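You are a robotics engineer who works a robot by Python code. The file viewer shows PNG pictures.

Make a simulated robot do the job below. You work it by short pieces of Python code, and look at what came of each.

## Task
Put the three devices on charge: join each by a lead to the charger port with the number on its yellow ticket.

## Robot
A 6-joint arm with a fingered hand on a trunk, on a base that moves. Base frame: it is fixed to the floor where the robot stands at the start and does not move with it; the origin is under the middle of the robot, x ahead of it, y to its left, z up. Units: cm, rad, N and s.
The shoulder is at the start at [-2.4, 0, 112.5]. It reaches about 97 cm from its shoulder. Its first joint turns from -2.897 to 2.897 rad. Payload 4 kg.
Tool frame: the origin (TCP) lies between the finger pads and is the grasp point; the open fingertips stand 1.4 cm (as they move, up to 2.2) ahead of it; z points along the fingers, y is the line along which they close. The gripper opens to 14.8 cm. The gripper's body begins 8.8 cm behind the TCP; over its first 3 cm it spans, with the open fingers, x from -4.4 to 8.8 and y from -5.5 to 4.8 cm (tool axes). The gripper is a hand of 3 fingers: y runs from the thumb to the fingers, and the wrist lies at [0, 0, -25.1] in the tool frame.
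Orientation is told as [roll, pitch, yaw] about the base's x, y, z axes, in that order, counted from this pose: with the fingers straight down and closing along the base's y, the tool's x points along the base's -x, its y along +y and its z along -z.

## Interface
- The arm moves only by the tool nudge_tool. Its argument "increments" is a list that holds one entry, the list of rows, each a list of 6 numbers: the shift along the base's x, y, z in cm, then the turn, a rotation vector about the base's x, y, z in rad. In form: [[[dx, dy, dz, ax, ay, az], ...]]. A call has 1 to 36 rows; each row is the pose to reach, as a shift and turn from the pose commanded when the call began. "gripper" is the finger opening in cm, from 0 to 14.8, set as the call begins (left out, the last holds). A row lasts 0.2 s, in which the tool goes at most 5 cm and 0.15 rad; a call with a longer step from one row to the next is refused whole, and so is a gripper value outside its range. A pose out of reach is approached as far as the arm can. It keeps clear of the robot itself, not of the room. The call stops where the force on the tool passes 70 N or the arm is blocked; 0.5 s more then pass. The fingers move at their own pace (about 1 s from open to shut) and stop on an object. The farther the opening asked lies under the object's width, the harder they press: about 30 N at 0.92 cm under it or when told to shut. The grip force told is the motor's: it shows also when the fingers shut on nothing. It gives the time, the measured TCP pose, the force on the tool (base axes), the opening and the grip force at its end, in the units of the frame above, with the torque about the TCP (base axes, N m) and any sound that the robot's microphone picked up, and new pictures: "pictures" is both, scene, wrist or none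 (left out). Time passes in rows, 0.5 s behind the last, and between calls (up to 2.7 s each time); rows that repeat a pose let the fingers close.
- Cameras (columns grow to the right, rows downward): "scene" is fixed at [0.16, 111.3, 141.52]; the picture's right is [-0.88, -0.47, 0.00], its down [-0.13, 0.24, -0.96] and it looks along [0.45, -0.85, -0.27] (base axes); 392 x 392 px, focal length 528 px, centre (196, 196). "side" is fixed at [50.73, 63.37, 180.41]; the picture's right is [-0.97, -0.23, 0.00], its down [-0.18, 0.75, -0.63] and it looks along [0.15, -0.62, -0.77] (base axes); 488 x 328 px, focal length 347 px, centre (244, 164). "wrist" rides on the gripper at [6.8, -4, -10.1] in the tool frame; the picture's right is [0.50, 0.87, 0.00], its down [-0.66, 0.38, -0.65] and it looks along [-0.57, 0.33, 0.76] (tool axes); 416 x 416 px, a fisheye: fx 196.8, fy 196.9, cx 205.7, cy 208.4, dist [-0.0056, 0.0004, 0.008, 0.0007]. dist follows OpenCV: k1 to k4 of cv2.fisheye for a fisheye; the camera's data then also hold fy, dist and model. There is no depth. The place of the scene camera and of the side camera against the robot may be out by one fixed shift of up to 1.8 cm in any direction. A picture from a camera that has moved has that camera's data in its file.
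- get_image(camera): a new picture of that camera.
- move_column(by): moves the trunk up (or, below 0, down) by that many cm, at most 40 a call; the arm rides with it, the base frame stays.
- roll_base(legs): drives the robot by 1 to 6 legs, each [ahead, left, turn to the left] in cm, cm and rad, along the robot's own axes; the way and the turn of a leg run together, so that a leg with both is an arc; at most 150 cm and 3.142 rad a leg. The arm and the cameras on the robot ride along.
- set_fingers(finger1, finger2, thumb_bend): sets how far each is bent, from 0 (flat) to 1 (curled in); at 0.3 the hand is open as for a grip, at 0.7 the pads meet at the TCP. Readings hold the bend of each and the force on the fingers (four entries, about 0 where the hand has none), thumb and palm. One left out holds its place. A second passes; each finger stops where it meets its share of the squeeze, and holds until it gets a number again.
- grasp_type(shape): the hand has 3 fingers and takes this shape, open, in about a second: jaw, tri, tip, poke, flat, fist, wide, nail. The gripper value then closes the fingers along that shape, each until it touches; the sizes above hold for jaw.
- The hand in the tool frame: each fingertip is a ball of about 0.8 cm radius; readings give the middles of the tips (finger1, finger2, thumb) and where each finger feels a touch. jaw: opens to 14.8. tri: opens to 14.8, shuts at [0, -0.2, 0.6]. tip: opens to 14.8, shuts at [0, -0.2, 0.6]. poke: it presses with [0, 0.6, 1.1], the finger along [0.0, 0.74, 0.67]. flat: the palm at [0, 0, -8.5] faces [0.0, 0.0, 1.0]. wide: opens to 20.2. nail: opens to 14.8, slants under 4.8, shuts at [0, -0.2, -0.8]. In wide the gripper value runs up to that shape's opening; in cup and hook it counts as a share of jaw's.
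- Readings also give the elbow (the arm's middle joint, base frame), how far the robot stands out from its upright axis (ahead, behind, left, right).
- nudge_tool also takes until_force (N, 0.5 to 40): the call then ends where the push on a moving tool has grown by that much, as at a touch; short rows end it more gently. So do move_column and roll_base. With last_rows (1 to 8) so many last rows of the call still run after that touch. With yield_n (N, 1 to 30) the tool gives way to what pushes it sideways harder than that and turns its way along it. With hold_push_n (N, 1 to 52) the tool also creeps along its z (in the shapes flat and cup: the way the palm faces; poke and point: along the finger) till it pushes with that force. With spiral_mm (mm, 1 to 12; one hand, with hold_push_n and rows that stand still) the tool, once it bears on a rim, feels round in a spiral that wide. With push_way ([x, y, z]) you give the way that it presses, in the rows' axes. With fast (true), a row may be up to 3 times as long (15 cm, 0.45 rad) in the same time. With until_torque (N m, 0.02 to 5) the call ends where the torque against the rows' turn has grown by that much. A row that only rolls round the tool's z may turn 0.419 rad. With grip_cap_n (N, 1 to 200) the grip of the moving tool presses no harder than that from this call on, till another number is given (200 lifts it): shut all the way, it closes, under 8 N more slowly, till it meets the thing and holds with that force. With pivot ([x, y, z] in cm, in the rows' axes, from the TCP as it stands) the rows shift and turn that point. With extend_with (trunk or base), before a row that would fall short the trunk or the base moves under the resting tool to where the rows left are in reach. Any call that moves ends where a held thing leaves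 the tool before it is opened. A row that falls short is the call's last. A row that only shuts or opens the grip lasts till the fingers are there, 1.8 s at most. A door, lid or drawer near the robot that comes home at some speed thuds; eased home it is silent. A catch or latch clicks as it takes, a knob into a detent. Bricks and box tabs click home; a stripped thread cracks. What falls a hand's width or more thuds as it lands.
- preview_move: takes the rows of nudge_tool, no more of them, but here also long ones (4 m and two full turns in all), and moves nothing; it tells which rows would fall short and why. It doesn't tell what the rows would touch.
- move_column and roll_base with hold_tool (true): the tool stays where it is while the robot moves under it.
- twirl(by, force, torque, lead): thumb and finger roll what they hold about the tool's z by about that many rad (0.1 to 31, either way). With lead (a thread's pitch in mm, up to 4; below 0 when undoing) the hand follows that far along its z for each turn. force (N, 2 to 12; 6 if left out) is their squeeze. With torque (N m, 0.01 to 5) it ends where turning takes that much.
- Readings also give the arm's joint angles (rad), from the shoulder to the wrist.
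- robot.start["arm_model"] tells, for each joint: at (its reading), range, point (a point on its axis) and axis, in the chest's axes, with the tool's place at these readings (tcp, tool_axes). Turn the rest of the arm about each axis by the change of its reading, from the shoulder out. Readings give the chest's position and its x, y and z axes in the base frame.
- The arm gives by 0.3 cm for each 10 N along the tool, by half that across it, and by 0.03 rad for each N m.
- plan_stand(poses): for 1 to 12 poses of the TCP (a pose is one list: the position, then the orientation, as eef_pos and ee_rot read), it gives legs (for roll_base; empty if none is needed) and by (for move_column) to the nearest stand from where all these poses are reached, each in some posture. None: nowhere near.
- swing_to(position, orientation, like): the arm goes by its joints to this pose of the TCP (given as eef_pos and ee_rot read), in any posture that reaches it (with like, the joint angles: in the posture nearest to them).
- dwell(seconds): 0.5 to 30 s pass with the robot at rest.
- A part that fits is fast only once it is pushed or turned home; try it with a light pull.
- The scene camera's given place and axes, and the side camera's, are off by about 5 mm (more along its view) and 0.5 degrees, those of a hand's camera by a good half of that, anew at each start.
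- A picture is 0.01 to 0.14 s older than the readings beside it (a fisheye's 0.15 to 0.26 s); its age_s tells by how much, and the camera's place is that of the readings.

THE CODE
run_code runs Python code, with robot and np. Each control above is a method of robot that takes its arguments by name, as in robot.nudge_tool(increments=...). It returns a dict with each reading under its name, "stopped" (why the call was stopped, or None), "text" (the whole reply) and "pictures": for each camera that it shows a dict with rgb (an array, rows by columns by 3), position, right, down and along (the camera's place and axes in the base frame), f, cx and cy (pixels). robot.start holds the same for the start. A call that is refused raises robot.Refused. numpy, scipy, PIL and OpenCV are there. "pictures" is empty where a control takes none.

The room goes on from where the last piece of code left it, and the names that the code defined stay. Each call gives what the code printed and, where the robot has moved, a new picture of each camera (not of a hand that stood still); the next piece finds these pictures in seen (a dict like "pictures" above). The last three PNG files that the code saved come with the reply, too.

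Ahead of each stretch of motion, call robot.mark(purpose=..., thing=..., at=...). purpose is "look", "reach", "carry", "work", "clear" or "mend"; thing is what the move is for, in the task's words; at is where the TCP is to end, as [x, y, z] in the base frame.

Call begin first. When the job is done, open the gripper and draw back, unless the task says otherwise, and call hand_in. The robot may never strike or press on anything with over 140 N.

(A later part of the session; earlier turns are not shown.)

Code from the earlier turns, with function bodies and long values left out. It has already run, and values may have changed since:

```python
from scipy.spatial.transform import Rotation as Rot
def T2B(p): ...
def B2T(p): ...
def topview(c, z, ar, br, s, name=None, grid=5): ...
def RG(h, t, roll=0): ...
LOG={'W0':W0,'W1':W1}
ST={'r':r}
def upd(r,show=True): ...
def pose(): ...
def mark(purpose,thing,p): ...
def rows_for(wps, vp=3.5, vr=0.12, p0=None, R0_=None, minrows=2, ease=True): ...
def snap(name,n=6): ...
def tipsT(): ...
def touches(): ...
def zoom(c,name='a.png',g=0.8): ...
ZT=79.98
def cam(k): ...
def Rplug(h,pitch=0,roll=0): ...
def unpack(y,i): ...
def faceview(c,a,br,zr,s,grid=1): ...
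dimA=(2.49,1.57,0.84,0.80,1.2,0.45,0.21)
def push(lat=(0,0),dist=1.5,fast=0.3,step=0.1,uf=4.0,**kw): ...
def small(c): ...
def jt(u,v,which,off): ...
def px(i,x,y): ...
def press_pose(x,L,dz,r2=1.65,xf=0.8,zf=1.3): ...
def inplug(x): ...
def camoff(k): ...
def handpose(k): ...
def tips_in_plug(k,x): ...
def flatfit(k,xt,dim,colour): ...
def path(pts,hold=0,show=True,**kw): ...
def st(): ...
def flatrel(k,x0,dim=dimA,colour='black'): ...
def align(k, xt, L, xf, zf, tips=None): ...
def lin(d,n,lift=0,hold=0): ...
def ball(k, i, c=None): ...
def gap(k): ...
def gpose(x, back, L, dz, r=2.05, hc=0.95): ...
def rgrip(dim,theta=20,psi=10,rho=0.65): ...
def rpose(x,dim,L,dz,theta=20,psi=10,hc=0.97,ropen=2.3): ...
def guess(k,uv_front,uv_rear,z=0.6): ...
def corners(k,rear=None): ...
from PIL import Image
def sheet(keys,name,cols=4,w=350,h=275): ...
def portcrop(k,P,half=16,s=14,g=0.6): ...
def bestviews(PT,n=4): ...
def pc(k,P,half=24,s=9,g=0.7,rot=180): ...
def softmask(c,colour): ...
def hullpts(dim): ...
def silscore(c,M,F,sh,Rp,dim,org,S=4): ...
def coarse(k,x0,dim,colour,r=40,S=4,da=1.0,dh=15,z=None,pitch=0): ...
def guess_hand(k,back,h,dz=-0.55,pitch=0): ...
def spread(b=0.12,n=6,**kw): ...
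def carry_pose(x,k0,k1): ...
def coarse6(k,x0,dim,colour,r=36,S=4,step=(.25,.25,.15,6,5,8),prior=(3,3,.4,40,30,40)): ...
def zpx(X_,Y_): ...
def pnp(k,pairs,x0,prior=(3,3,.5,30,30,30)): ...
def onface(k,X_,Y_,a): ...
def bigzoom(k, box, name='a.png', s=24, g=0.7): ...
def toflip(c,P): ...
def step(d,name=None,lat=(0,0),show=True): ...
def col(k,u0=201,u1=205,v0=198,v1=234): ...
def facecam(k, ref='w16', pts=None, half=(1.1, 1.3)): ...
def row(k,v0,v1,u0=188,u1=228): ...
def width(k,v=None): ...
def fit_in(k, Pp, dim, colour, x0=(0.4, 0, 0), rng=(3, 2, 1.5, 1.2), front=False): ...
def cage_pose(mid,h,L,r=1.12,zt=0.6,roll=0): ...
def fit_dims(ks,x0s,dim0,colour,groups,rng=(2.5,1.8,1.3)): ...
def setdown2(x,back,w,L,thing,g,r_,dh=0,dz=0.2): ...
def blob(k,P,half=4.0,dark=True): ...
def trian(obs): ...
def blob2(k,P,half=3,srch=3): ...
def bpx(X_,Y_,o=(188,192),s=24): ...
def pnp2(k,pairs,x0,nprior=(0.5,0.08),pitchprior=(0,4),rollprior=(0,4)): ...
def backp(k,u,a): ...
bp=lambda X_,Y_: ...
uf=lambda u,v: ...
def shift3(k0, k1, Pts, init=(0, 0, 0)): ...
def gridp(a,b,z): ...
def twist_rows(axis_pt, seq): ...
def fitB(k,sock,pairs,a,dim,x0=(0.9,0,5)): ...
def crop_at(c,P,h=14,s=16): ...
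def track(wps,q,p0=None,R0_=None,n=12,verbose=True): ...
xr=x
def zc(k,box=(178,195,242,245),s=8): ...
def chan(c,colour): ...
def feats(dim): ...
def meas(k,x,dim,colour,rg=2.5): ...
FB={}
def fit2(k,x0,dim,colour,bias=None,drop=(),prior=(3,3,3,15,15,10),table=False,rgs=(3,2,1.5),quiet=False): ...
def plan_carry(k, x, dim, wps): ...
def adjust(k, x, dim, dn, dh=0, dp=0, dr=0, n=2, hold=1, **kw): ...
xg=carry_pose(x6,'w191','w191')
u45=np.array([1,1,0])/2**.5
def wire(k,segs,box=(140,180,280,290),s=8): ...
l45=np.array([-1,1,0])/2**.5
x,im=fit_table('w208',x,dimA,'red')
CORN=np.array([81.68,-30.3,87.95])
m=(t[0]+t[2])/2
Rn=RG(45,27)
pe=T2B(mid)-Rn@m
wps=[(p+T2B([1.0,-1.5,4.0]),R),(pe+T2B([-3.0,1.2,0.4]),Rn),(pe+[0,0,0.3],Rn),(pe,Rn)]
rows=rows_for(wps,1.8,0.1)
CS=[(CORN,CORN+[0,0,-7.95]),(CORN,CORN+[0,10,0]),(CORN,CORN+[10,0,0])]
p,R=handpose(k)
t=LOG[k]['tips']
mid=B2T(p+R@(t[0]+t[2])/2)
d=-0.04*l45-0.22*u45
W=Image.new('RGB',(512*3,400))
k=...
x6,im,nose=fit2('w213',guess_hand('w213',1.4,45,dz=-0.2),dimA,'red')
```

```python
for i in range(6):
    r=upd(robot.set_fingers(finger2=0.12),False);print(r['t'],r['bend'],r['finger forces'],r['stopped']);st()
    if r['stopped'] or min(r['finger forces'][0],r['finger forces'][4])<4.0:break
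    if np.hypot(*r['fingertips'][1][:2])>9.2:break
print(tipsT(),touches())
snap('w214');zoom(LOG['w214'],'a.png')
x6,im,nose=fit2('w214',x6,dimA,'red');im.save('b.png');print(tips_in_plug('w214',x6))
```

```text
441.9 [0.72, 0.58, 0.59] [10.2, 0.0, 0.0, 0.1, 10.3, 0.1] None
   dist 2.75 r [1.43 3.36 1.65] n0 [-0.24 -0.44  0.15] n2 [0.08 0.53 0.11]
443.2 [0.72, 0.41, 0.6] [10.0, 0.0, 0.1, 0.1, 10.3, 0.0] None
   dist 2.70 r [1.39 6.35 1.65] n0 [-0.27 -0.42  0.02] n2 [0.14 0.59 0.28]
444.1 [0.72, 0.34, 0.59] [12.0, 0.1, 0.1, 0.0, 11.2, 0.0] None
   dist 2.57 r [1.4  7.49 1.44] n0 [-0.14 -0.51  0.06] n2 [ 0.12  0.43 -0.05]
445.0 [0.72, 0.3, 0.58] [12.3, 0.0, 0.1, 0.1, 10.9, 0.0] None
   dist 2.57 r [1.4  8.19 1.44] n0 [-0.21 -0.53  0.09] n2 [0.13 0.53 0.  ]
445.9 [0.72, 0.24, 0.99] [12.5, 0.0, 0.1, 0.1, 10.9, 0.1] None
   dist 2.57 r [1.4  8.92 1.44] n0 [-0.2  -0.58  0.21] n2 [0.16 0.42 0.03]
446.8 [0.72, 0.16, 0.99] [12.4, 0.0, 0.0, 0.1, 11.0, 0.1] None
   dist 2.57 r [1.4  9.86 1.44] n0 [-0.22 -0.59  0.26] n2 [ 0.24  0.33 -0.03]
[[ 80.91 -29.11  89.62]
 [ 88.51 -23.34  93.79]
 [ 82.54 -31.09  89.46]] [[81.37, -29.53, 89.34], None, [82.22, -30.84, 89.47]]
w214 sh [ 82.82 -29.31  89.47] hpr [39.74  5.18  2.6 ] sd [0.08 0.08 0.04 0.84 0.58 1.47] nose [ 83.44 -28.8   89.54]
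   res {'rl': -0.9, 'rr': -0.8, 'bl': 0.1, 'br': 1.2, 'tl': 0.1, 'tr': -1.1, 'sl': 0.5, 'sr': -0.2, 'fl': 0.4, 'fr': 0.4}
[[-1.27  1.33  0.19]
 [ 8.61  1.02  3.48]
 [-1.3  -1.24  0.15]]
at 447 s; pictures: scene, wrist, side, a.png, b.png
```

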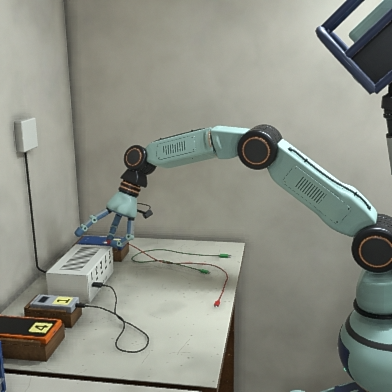

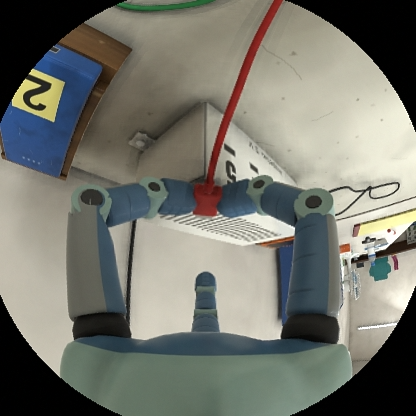

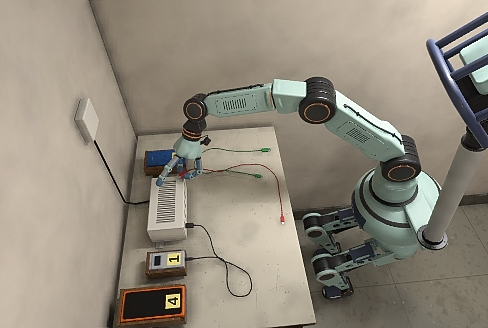

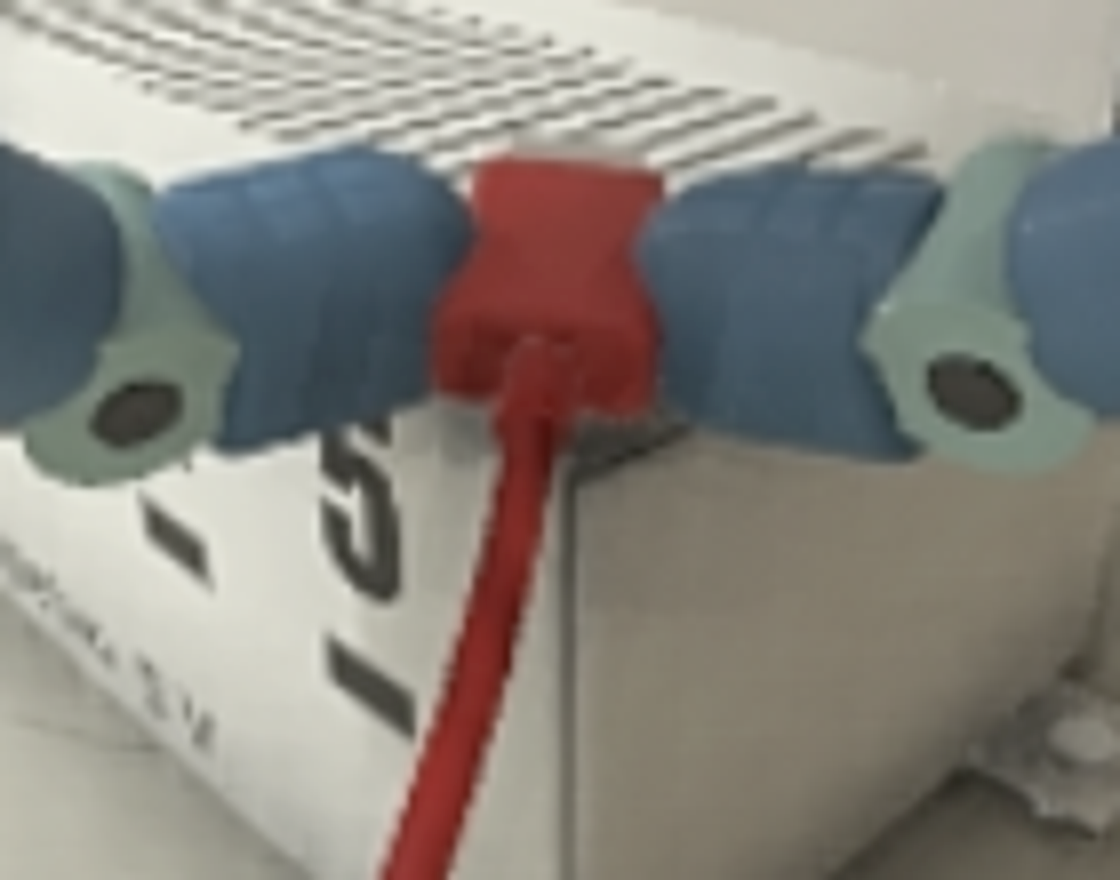

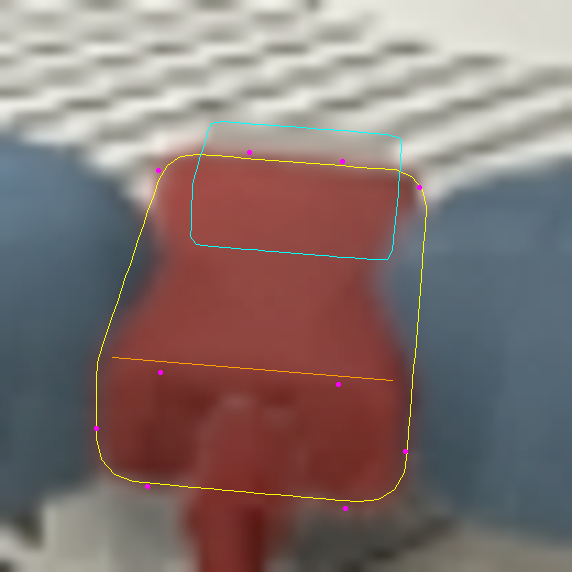

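```python
for i in range(3):
    r=upd(robot.set_fingers(finger2=0.0),False);print(r['t'],r['bend'],r['finger forces'],r['fingertips'][1],r['stopped']);st()
    t=np.array(r['fingertips'])
    snap('w215',4);x6,im,nose=fit2('w215',x6,dimA,'red',quiet=True);tp=tips_in_plug('w215',x6);print(x6.round(2),tp[1].round(2))
    if r['stopped'] or tp[1][2]>4.75 or r['bend'][1]<0.02:break
zoom(LOG['w215'],'a.png')
```

```text
447.7 [0.72, 0.05, 0.57] [12.6, 0.1, 0.0, 0.1, 10.9, 0.0] [-9.48, 5.52, -1.18] None
   dist 2.57 r [ 1.4  10.97  1.44] n0 [-0.19 -0.49  0.27] n2 [ 0.16  0.41 -0.02]
[ 82.85 -29.27  89.44  39.94   5.22   3.04] [9.26 1.17 4.74]
448.6 [0.72, 0.05, 0.57] [12.6, 0.0, 0.1, 0.0, 10.9, 0.0] [-9.48, 5.52, -1.18] None
   dist 2.57 r [ 1.4  10.97  1.44] n0 [-0.15 -0.56  0.28] n2 [ 0.24  0.47 -0.03]
[ 82.82 -29.3   89.44  39.89   4.82   2.87] [9.27 1.17 4.8 ]
at 449 s; pictures: scene, wrist, side, a.png
```

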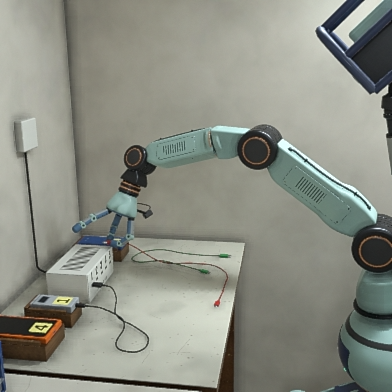

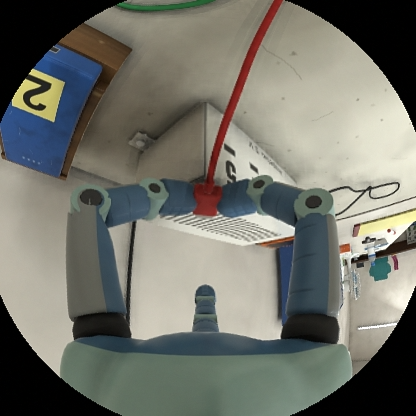

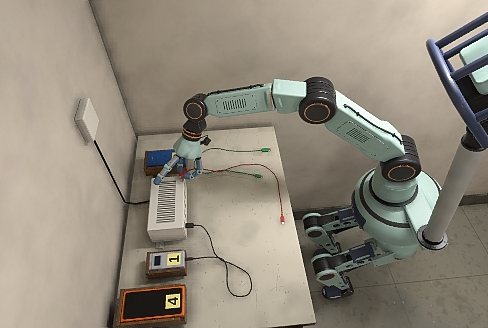

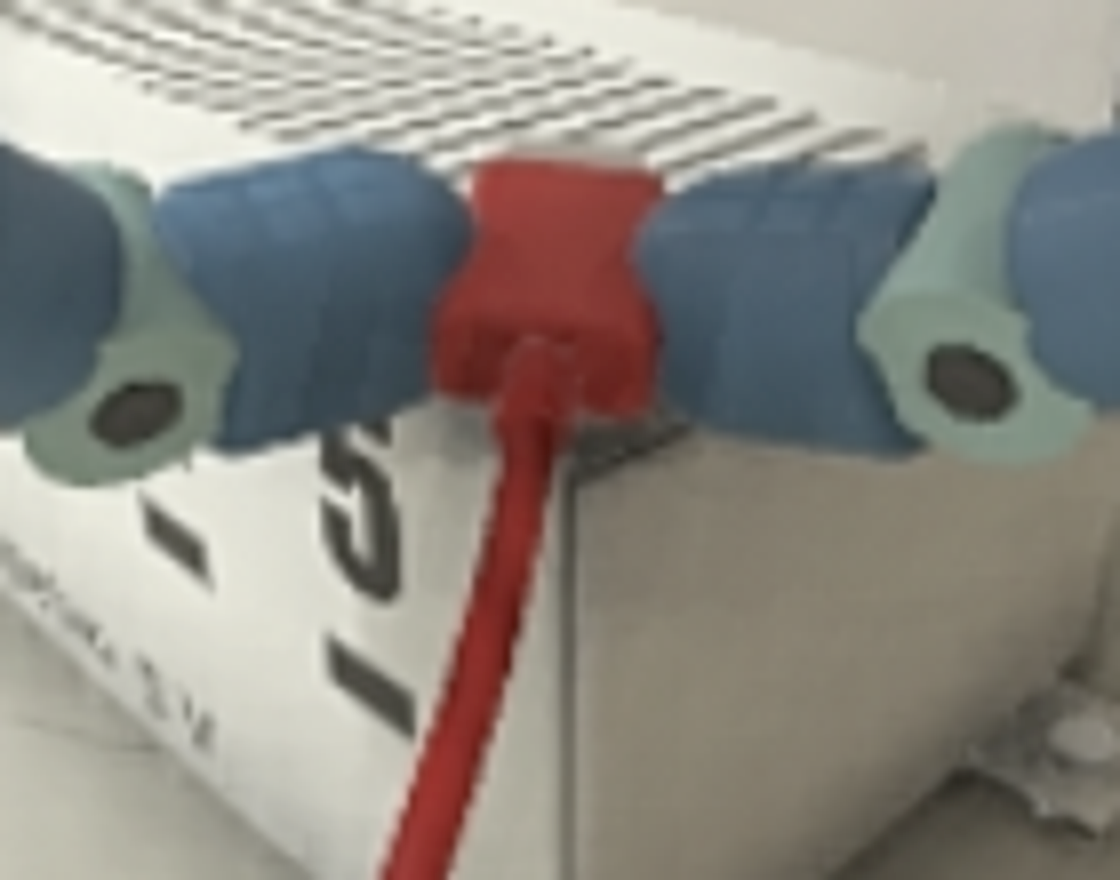

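```python
xh=x6.copy();xh[4]=5.0;xh[5]=3.0
w,p,R=plan_carry('w215',xh,dimA,[((80.6,-28.0,89.5),22,3.5,1.5),((79.9,-25.0,86.2),3,2,0),((80.3,-24.1,84.6),0,1.5,0),((80.75,-24.05,84.25),0,1.5,0)])
t=LOG['w215']['tips'];rows=rows_for(w,1.4,0.1,p0=p,R0_=R)
nose_t=R.T@(T2B(xh[:3])+Rplug(*xh[3:])[:,0]*0.8-p)
for q in rows:
    Rq=Rot.from_rotvec(q[3:]).as_matrix()@R;pq=p+q[:3];print(B2T(pq+Rq@nose_t).round(1),B2T(pq+Rq@t[2]).round(1),B2T(pq+Rq@t[1]).round(1))
r=upd(robot.nudge_tool(increments=[rows+[rows[-1]]]));st();print(tipsT(),touches())
snap('w216',8);zoom(LOG['w216'],'a.png')
x6,im,nose=fit2('w216',carry_pose(xh,'w215','w216'),dimA,'red');im.save('b.png');print(tips_in_plug('w216',x6).round(2).tolist(),carry_pose(xh,'w215','w216'))
faceview(cam('w216'),81.66,(-26,-22),(82.5,85.5),250,grid=0.5).save('c.png')
```

```text
[ 83.1 -28.7  89.5] [ 82.2 -31.   89.5] [ 88.9 -23.   95. ]
[ 82.5 -28.5  89.5] [ 81.4 -30.7  89.5] [ 88.6 -23.1  95. ]
[ 81.6 -28.3  89.5] [ 80.4 -30.4  89.5] [ 88.2 -23.4  94.9]
[ 80.9 -28.1  89.5] [ 79.4 -30.1  89.5] [ 87.9 -23.8  94.8]
[ 80.3 -27.8  89.4] [ 78.7 -29.7  89.4] [ 87.7 -24.1  94.6]
[ 79.9 -27.   88.6] [ 78.2 -28.7  88.6] [ 87.7 -23.9  93.8]
[ 79.8 -25.9  87.4] [ 77.9 -27.5  87.5] [ 87.8 -23.6  92.6]
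[ 79.9 -25.1  86.3] [ 77.8 -26.4  86.4] [ 88.1 -23.4  91.4]
[ 80.1 -24.4  85.2] [ 78.1 -25.7  85.3] [ 88.5 -23.1  90.2]
[ 80.4 -24.1  84.5] [ 78.3 -25.3  84.6] [ 88.7 -22.9  89.5]
[ 80.8 -24.1  84.2] [ 78.6 -25.3  84.4] [ 89.1 -22.9  89.2]
t 451.2 stop None TCP_T [ 79.67 -23.91  83.87] rot [0.173, -0.376, -0.13] F_T [0.57 0.12 0.3 ] tq [0.01, -0.01, -0.04]
   bend [0.72, 0.05, 0.57] ff [11.3, 0.0, 0.0, 0.0, 10.6, 0.0] tips [[1.06, 0.92, -0.9], [-9.48, 5.52, -1.18], [0.04, -1.44, -0.87]] gf 11.0 q [-0.033, 0.469, 0.0, 1.419, -0.044, 0.623, -1.086]
    {'touch': [[0.93, 0.35, -0.85], None, [0.23, -0.95, -0.91]], "joints allow a turn about the tool's z of": [4.014, -1.92]}
   dist 2.57 r [ 1.4  10.97  1.44] n0 [-0.13 -0.57  0.05] n2 [ 0.19  0.49 -0.04]
[[ 78.78 -22.63  84.45]
 [ 89.2  -22.82  89.32]
 [ 78.73 -25.2   84.42]] [[78.69, -23.2, 84.36], None, [78.75, -24.67, 84.47]]
w216 sh [ 80.38 -23.95  84.13] hpr [0.16 5.66 0.36] sd [0.12 0.05 0.05 1.14 0.63 1.6 ] nose [ 81.18 -23.95  84.21]
   res {'rl': 0.7, 'rr': 0.6, 'bl': -0.9, 'br': -0.9, 'tl': 0.6, 'tr': 0.6, 'sl': -0.4, 'sr': 0.0, 'fl': 0.9, 'fr': 1.1}
[[-1.55, 1.31, 0.4], [9.3, 1.12, 4.23], [-1.6, -1.26, 0.39]] [ 80.08 -23.97  84.21  -0.21   1.72   0.07]
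at 451 s; pictures: scene, wrist, side, a.png, b.png, c.png
```

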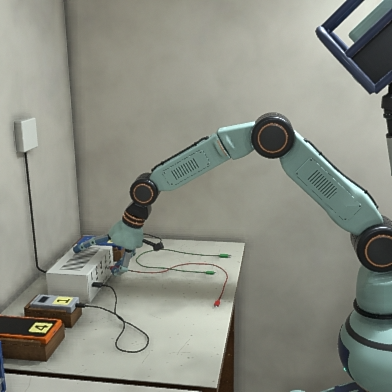

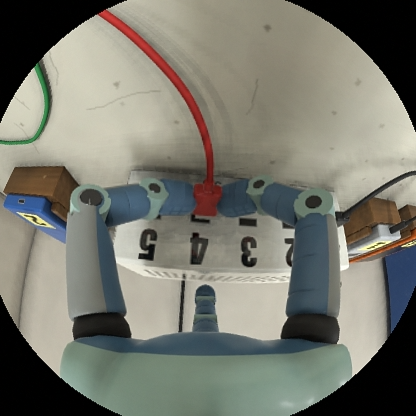

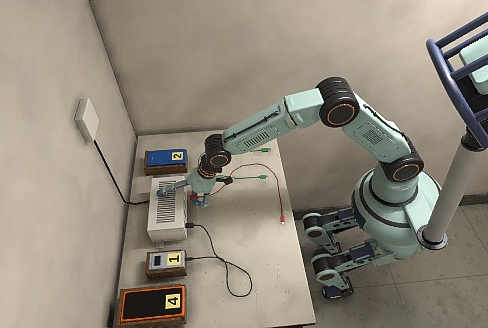

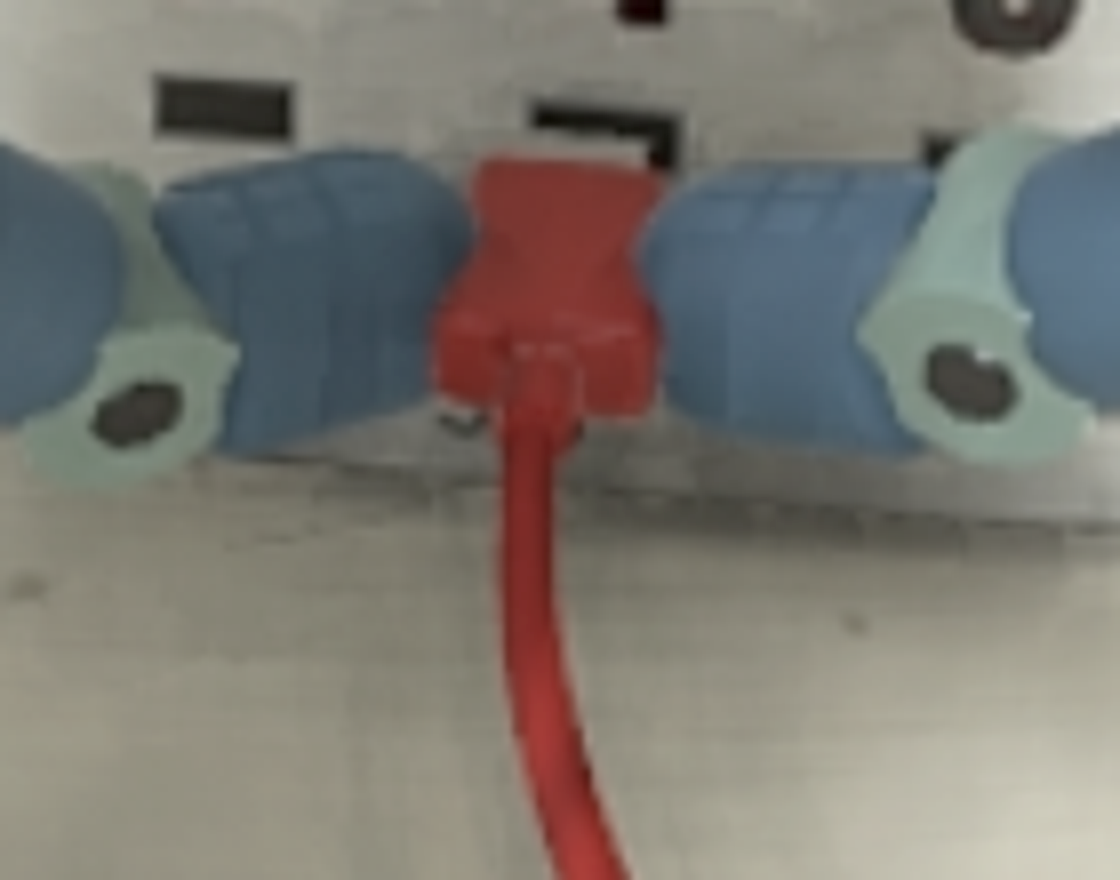

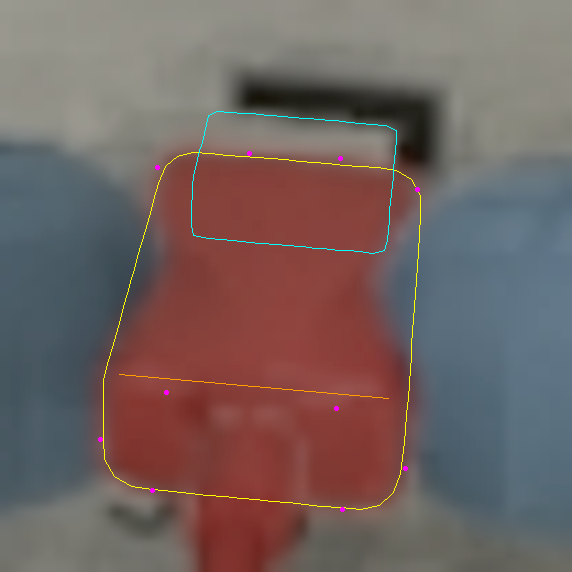

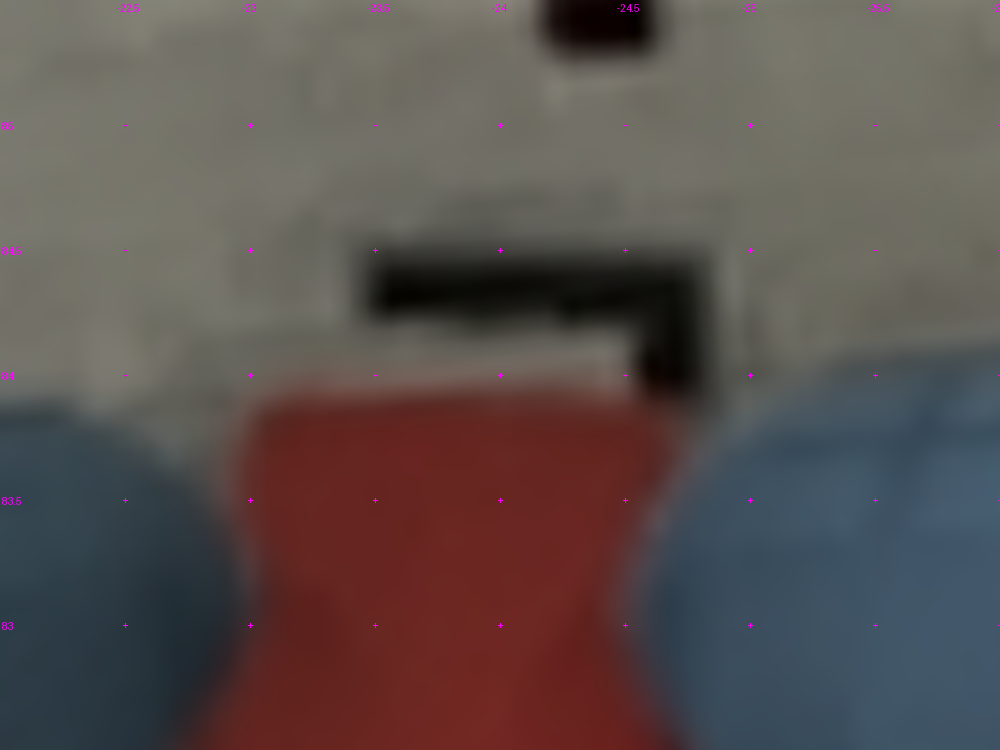

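```python
p,R=pose();mark('work','red lead, USB plug into port 4',p+T2B([1.55,-0.15,-0.1]))
r=push(lat=(-0.15,-0.1),dist=1.2,fast=0.4,step=0.1,uf=3.0);st()
snap('w217',8);zoom(LOG['w217'],'a.png')
faceview(cam('w217'),81.66,(-26,-22),(82.5,85.5),250,grid=0.5).save('c.png')
```

```text
t 453.3 stop stopped in row 8: the force on the tool changed by as much as was asked; the commanded pose now lies on the row's line, as far along as the tool got TCP_T [ 80.5  -24.04  83.61] rot [0.173, -0.378, -0.128] F_T [-0.86 -0.65  0.  ] tq [0.0, 0.0, 0.0]
   bend [0.72, 0.05, 0.57] ff [10.9, 0.0, 0.1, 0.0, 10.6, 0.0] tips [[1.13, 0.78, -0.88], [-9.48, 5.52, -1.18], [0.04, -1.44, -0.87]] gf 11.1 q [-0.028, 0.49, 0.0, 1.384, -0.038, 0.635, -1.094]
    {'touch': [[0.88, 0.35, -0.75], None, [0.22, -1.12, -0.83]], "joints allow a turn about the tool's z of": [4.014, -1.92], 'stopped in row 8': "the force on the tool changed by as much as was asked; the commanded pose now lies on the row's line, as far along as the tool got"}
[[ 79.5  -22.86  84.12]
 [ 90.02 -22.92  89.07]
 [ 79.57 -25.33  84.16]] [[79.6, -23.35, 84.03], None, [79.56, -24.96, 84.11]]
   dist 2.47 r [ 1.37 10.97  1.44] n0 [-0.25 -0.43  0.13] n2 [0.18 0.32 0.04]
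at 453 s; pictures: scene, wrist, side, a.png, c.png
```

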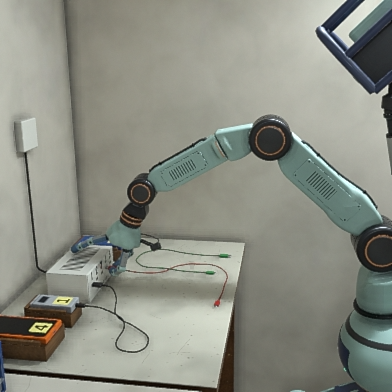

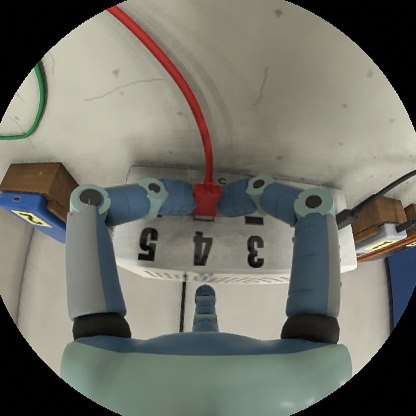

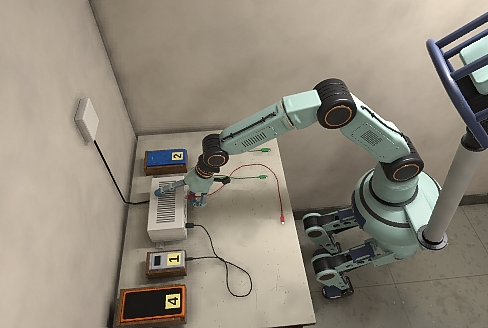

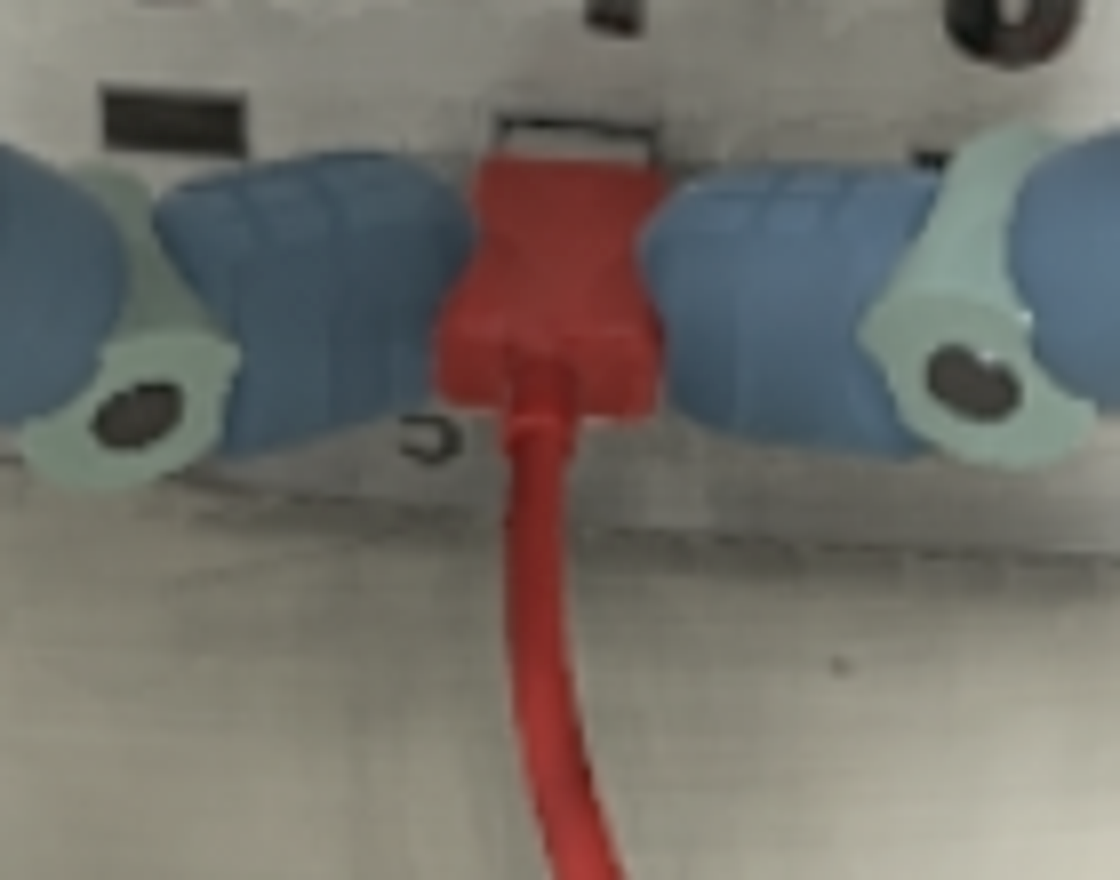

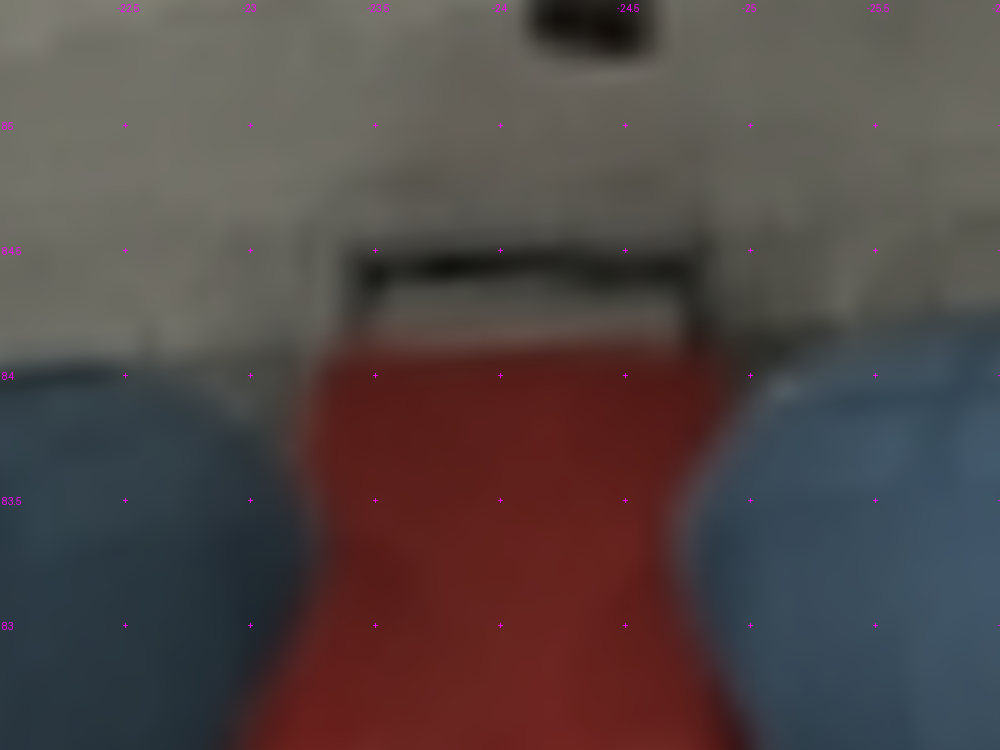

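```python
r=step(0.5,'w218',lat=(0,0.08));st();print(tipsT(),touches());print([l for l in r['text'].split('\n') if 'heard' in l])
zoom(LOG['w218'],'a.png')
faceview(cam('w218'),81.66,(-26,-22),(82.5,85.5),250,grid=0.5).save('c.png')
```

```text
t 454.2 None TCP [ 80.75 -24.21  83.76] F [-6.05 -0.98  0.2 ] mean [-6.05 -0.98  0.2 ] ff [10.9, 0.0, 0.0, 0.1, 10.8, 0.1] [1.32, 0.86, -0.9] [-0.01, -1.59, -0.93] []
   dist 2.79 r [ 1.58 10.97  1.59] n0 [-0.28 -0.56  0.05] n2 [0.24 0.5  0.11]
[[ 79.62 -22.88  84.24]
 [ 90.29 -23.09  89.2 ]
 [ 79.78 -25.66  84.36]] [[79.66, -23.5, 84.2], None, [79.81, -25.1, 84.25]]
[]
at 454 s; pictures: scene, wrist, side, a.png, c.png
```

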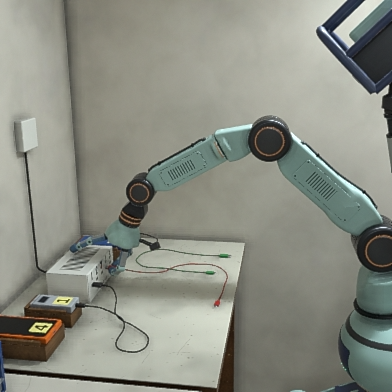

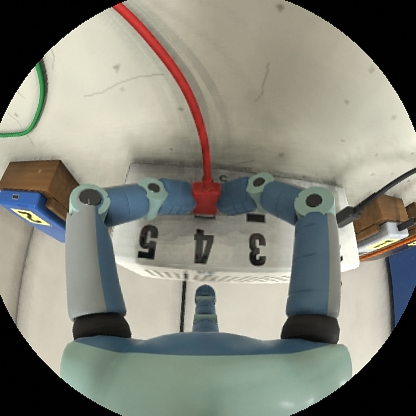

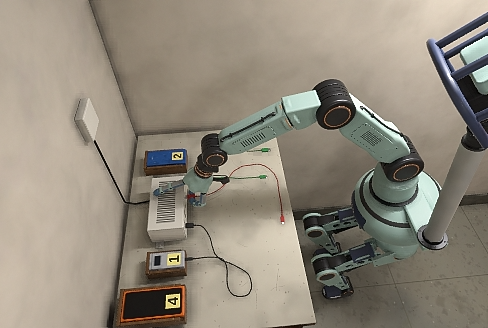

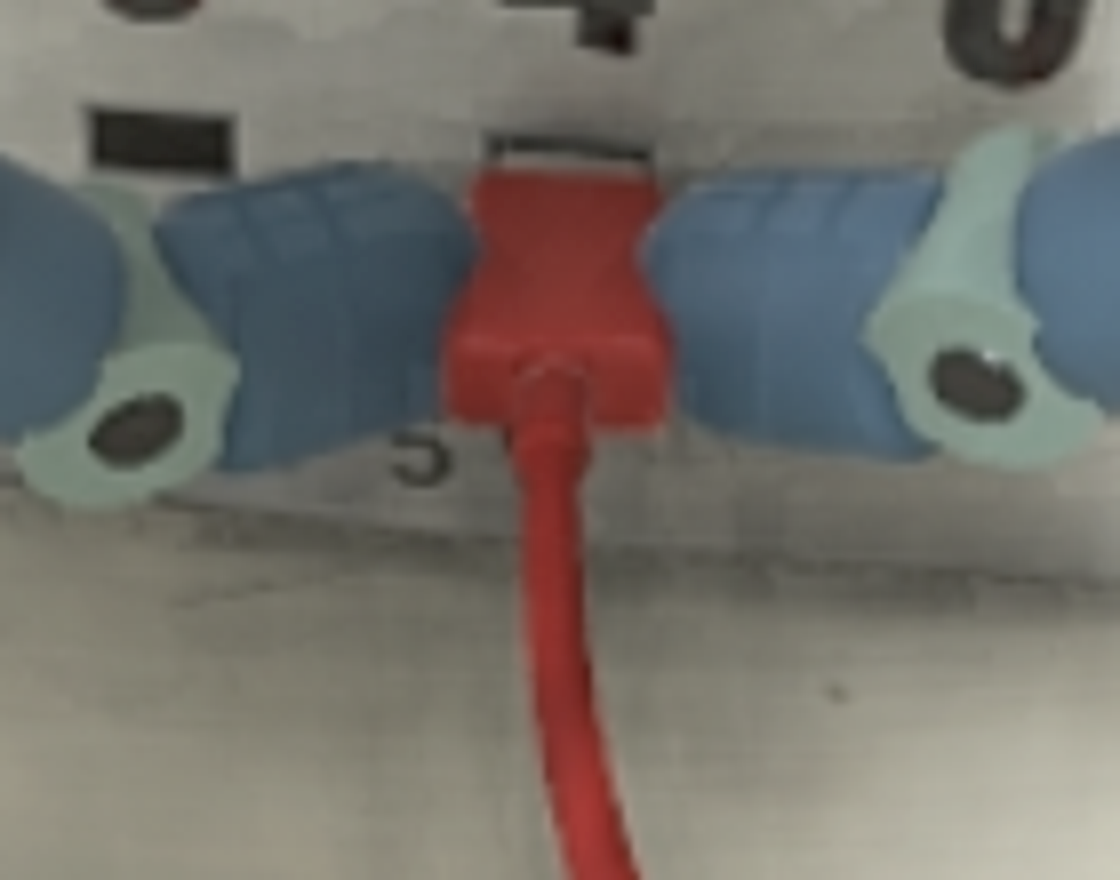

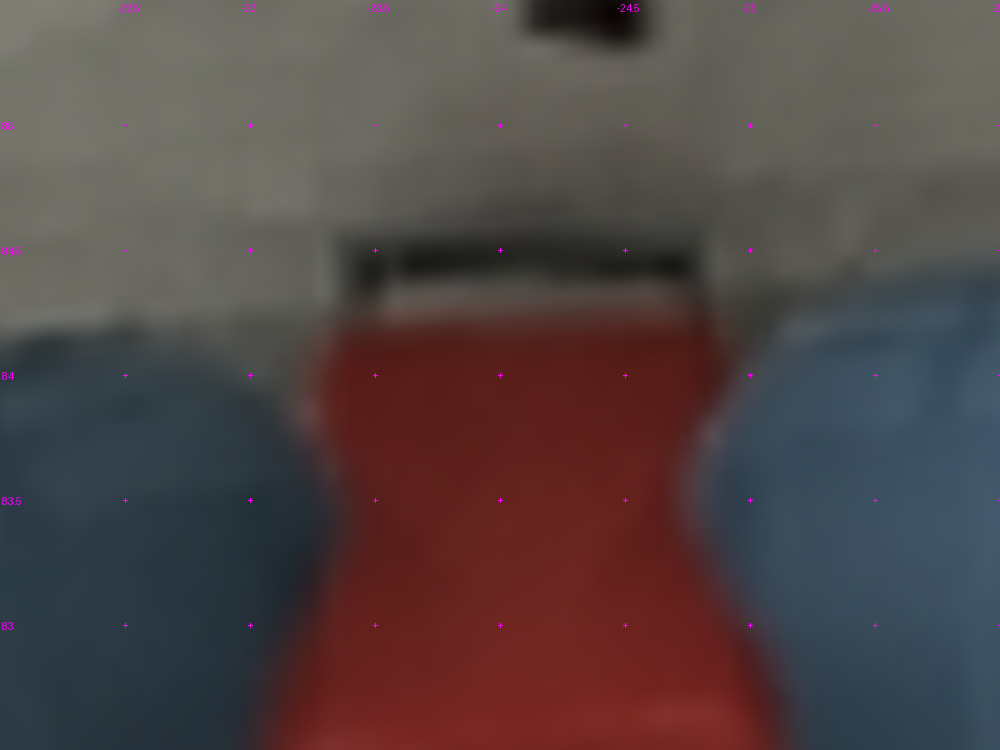

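```python
r=step(0.45,'w219',lat=(0.0,0.08));st();print(tipsT(),touches());print([l for l in r['text'].split('\n') if 'heard' in l])
zoom(LOG['w219'],'a.png')
faceview(cam('w219'),81.66,(-26,-22),(82.5,85.5),250,grid=0.5).save('c.png')
```

```text
t 455.0 None TCP [ 81.01 -24.25  83.77] F [-9.89  0.45  1.4 ] mean [-9.89  0.45  1.4 ] ff [11.7, 0.0, 0.0, 0.1, 10.3, 0.0] [1.43, 0.75, -0.86] [-0.01, -1.59, -0.93] []
   dist 2.75 r [ 1.61 10.97  1.59] n0 [-0.25 -0.61  0.05] n2 [ 0.28  0.53 -0.02]
[[ 79.77 -22.97  84.15]
 [ 90.56 -23.15  89.19]
 [ 80.04 -25.69  84.38]] [[79.76, -23.63, 84.1], None, [80.0, -25.09, 84.38]]
[]
at 455 s; pictures: scene, wrist, side, a.png, c.png
```

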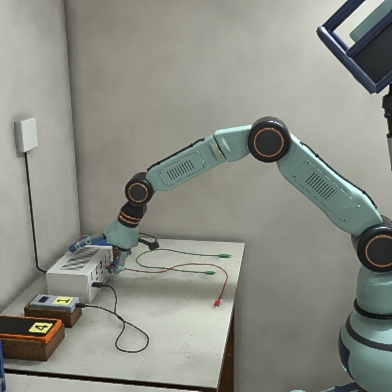

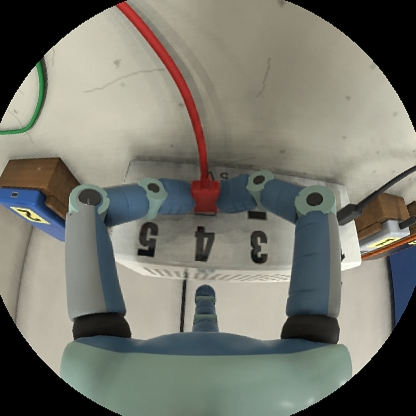

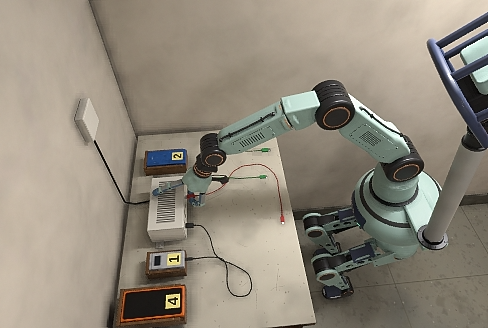

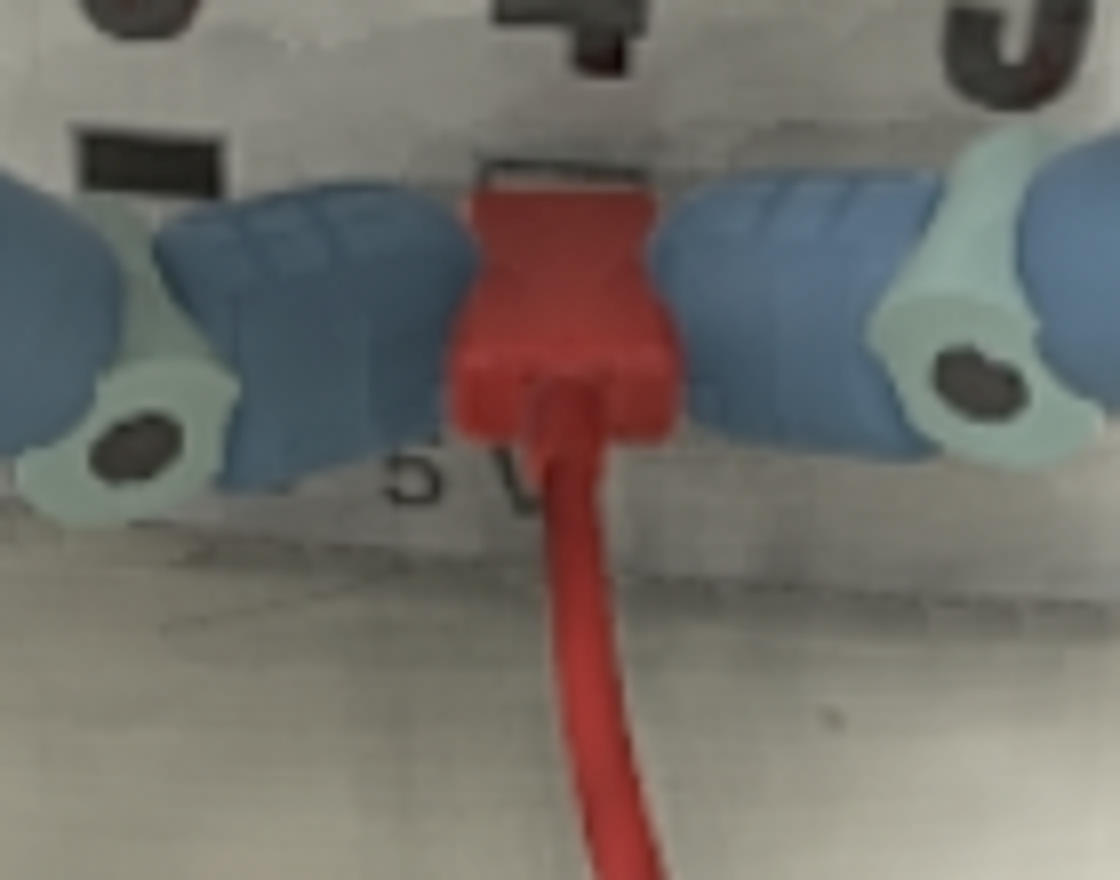

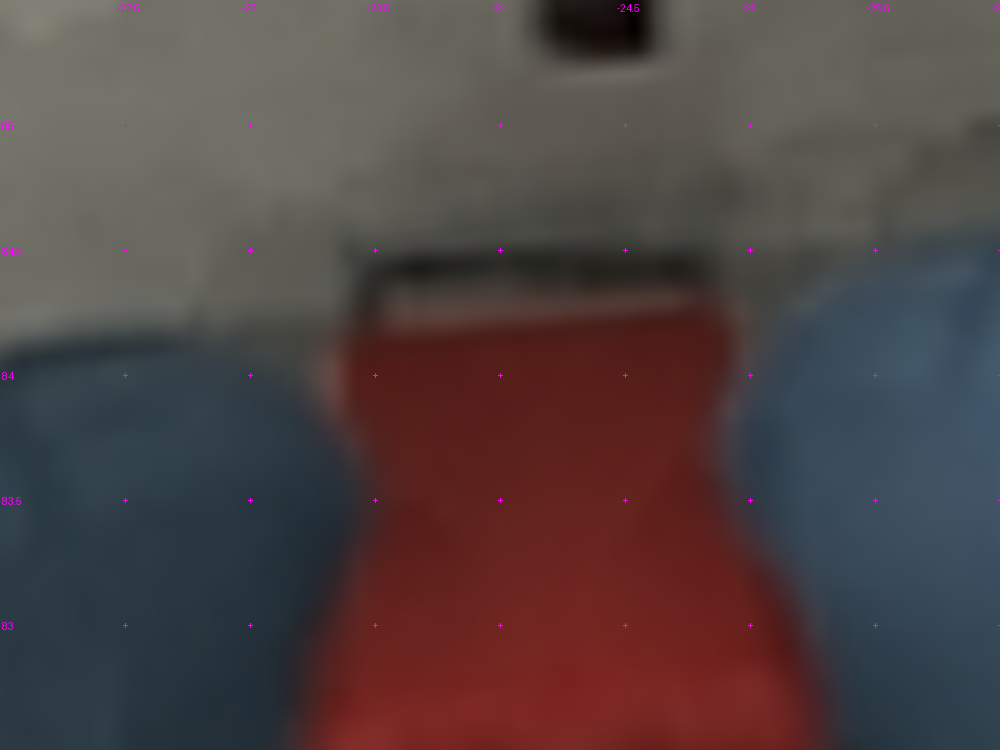

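```python
import inspect
snap('w220',6)
c=cam('w220')
Image.fromarray(c['rgb'].astype(np.uint8)).resize((1040,1040),Image.LANCZOS).save('a.png')
faceview(c,81.66,(-27,-21),(82,87),150).save('b.png')
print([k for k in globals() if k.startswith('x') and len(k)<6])
print(ST['r']['text'])
```

```text
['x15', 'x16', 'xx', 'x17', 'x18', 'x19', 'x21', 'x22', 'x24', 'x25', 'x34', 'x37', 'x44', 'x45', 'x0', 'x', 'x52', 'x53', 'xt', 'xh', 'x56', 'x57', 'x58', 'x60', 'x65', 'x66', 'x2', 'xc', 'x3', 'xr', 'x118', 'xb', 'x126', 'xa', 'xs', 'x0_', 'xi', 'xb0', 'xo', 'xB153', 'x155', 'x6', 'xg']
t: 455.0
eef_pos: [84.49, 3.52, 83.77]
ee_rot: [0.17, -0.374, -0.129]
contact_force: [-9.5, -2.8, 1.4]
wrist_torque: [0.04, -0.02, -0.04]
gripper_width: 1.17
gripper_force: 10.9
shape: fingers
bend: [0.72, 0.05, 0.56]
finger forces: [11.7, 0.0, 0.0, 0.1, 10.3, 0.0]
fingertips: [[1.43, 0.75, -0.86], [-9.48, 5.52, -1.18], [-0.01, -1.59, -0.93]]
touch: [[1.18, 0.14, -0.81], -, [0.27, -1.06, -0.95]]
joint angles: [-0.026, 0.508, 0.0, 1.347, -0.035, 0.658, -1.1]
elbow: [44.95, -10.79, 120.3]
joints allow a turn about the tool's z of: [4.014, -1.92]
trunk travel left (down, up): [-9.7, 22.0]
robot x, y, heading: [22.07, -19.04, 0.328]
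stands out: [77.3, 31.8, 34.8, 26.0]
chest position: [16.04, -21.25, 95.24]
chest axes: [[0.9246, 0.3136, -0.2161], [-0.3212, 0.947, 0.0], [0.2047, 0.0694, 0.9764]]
at 455 s; pictures: a.png, b.png
```

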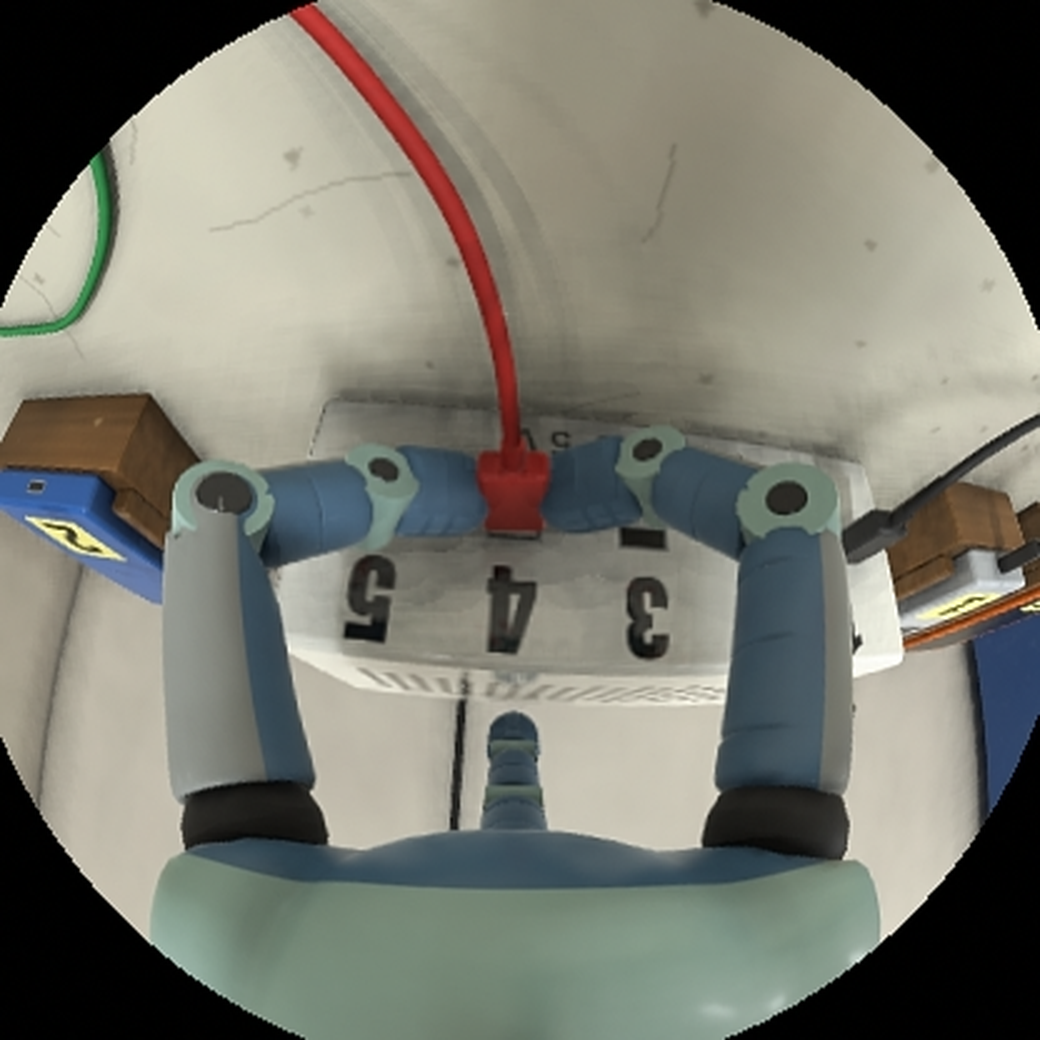

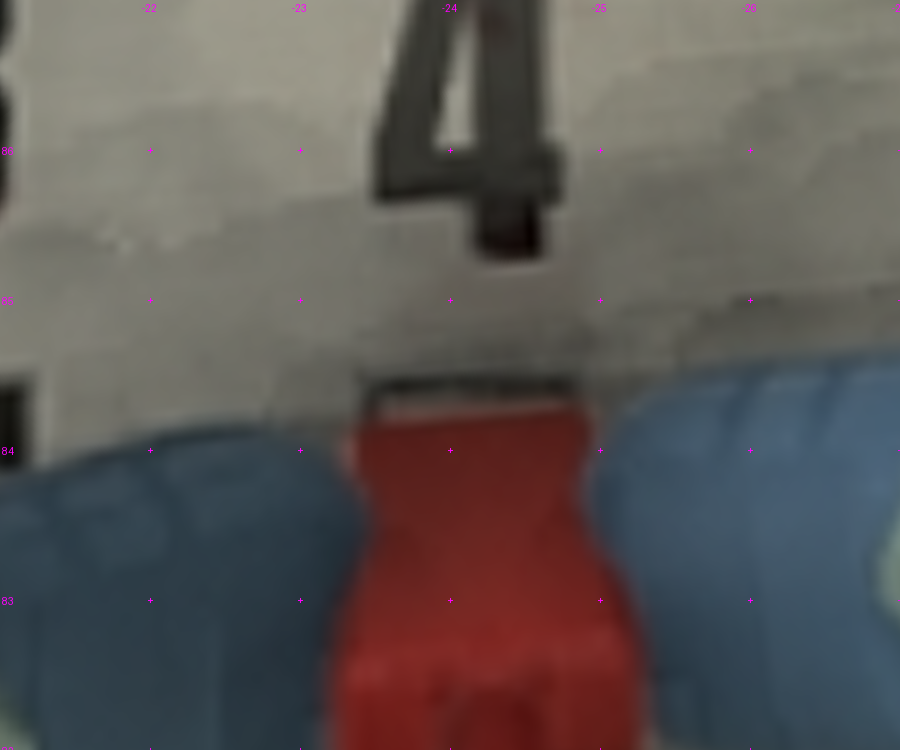

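```python
cp=B2T(c['position']);print(cp,(cp[2]-84.6)/(81.66-cp[0]))
print([k for k in LOG if k.startswith('w2')][-14:])
print(xr, xg, x6, x)
print(FB)
```

```text
[ 69.58 -24.96  89.66] 0.4190522068703432
['w207', 'w208', 'w209', 'w210', 'w211', 'w212', 'w213', 'w214', 'w215', 'w216', 'w217', 'w218', 'w219', 'w220']
[ 65.17 -15.3   84.11] [ 80.27 -23.86  84.11   1.13   2.12  -1.99] [ 80.38 -23.95  84.13   0.16   5.66   0.36] [ 73.93 -22.45  48.63]
{('red', 1.57): {'rl': np.float64(-0.40000000000001457), 'rr': np.float64(0.09999999999998366), 'bl': np.float64(-1.2000000000000117), 'br': np.float64(-1.100000000000012), 'tl': np.float64(1.399999999999979), 'tr': np.float64(1.399999999999979), 'sl': np.float64(-0.7000000000000135), 'sr': np.float64(-0.6000000000000139), 'fl': np.float64(-0.3000000000000149), 'fr': np.float64(-1.0000000000000124)}}
at 455 s; pictures: none, as the robot has not moved
```

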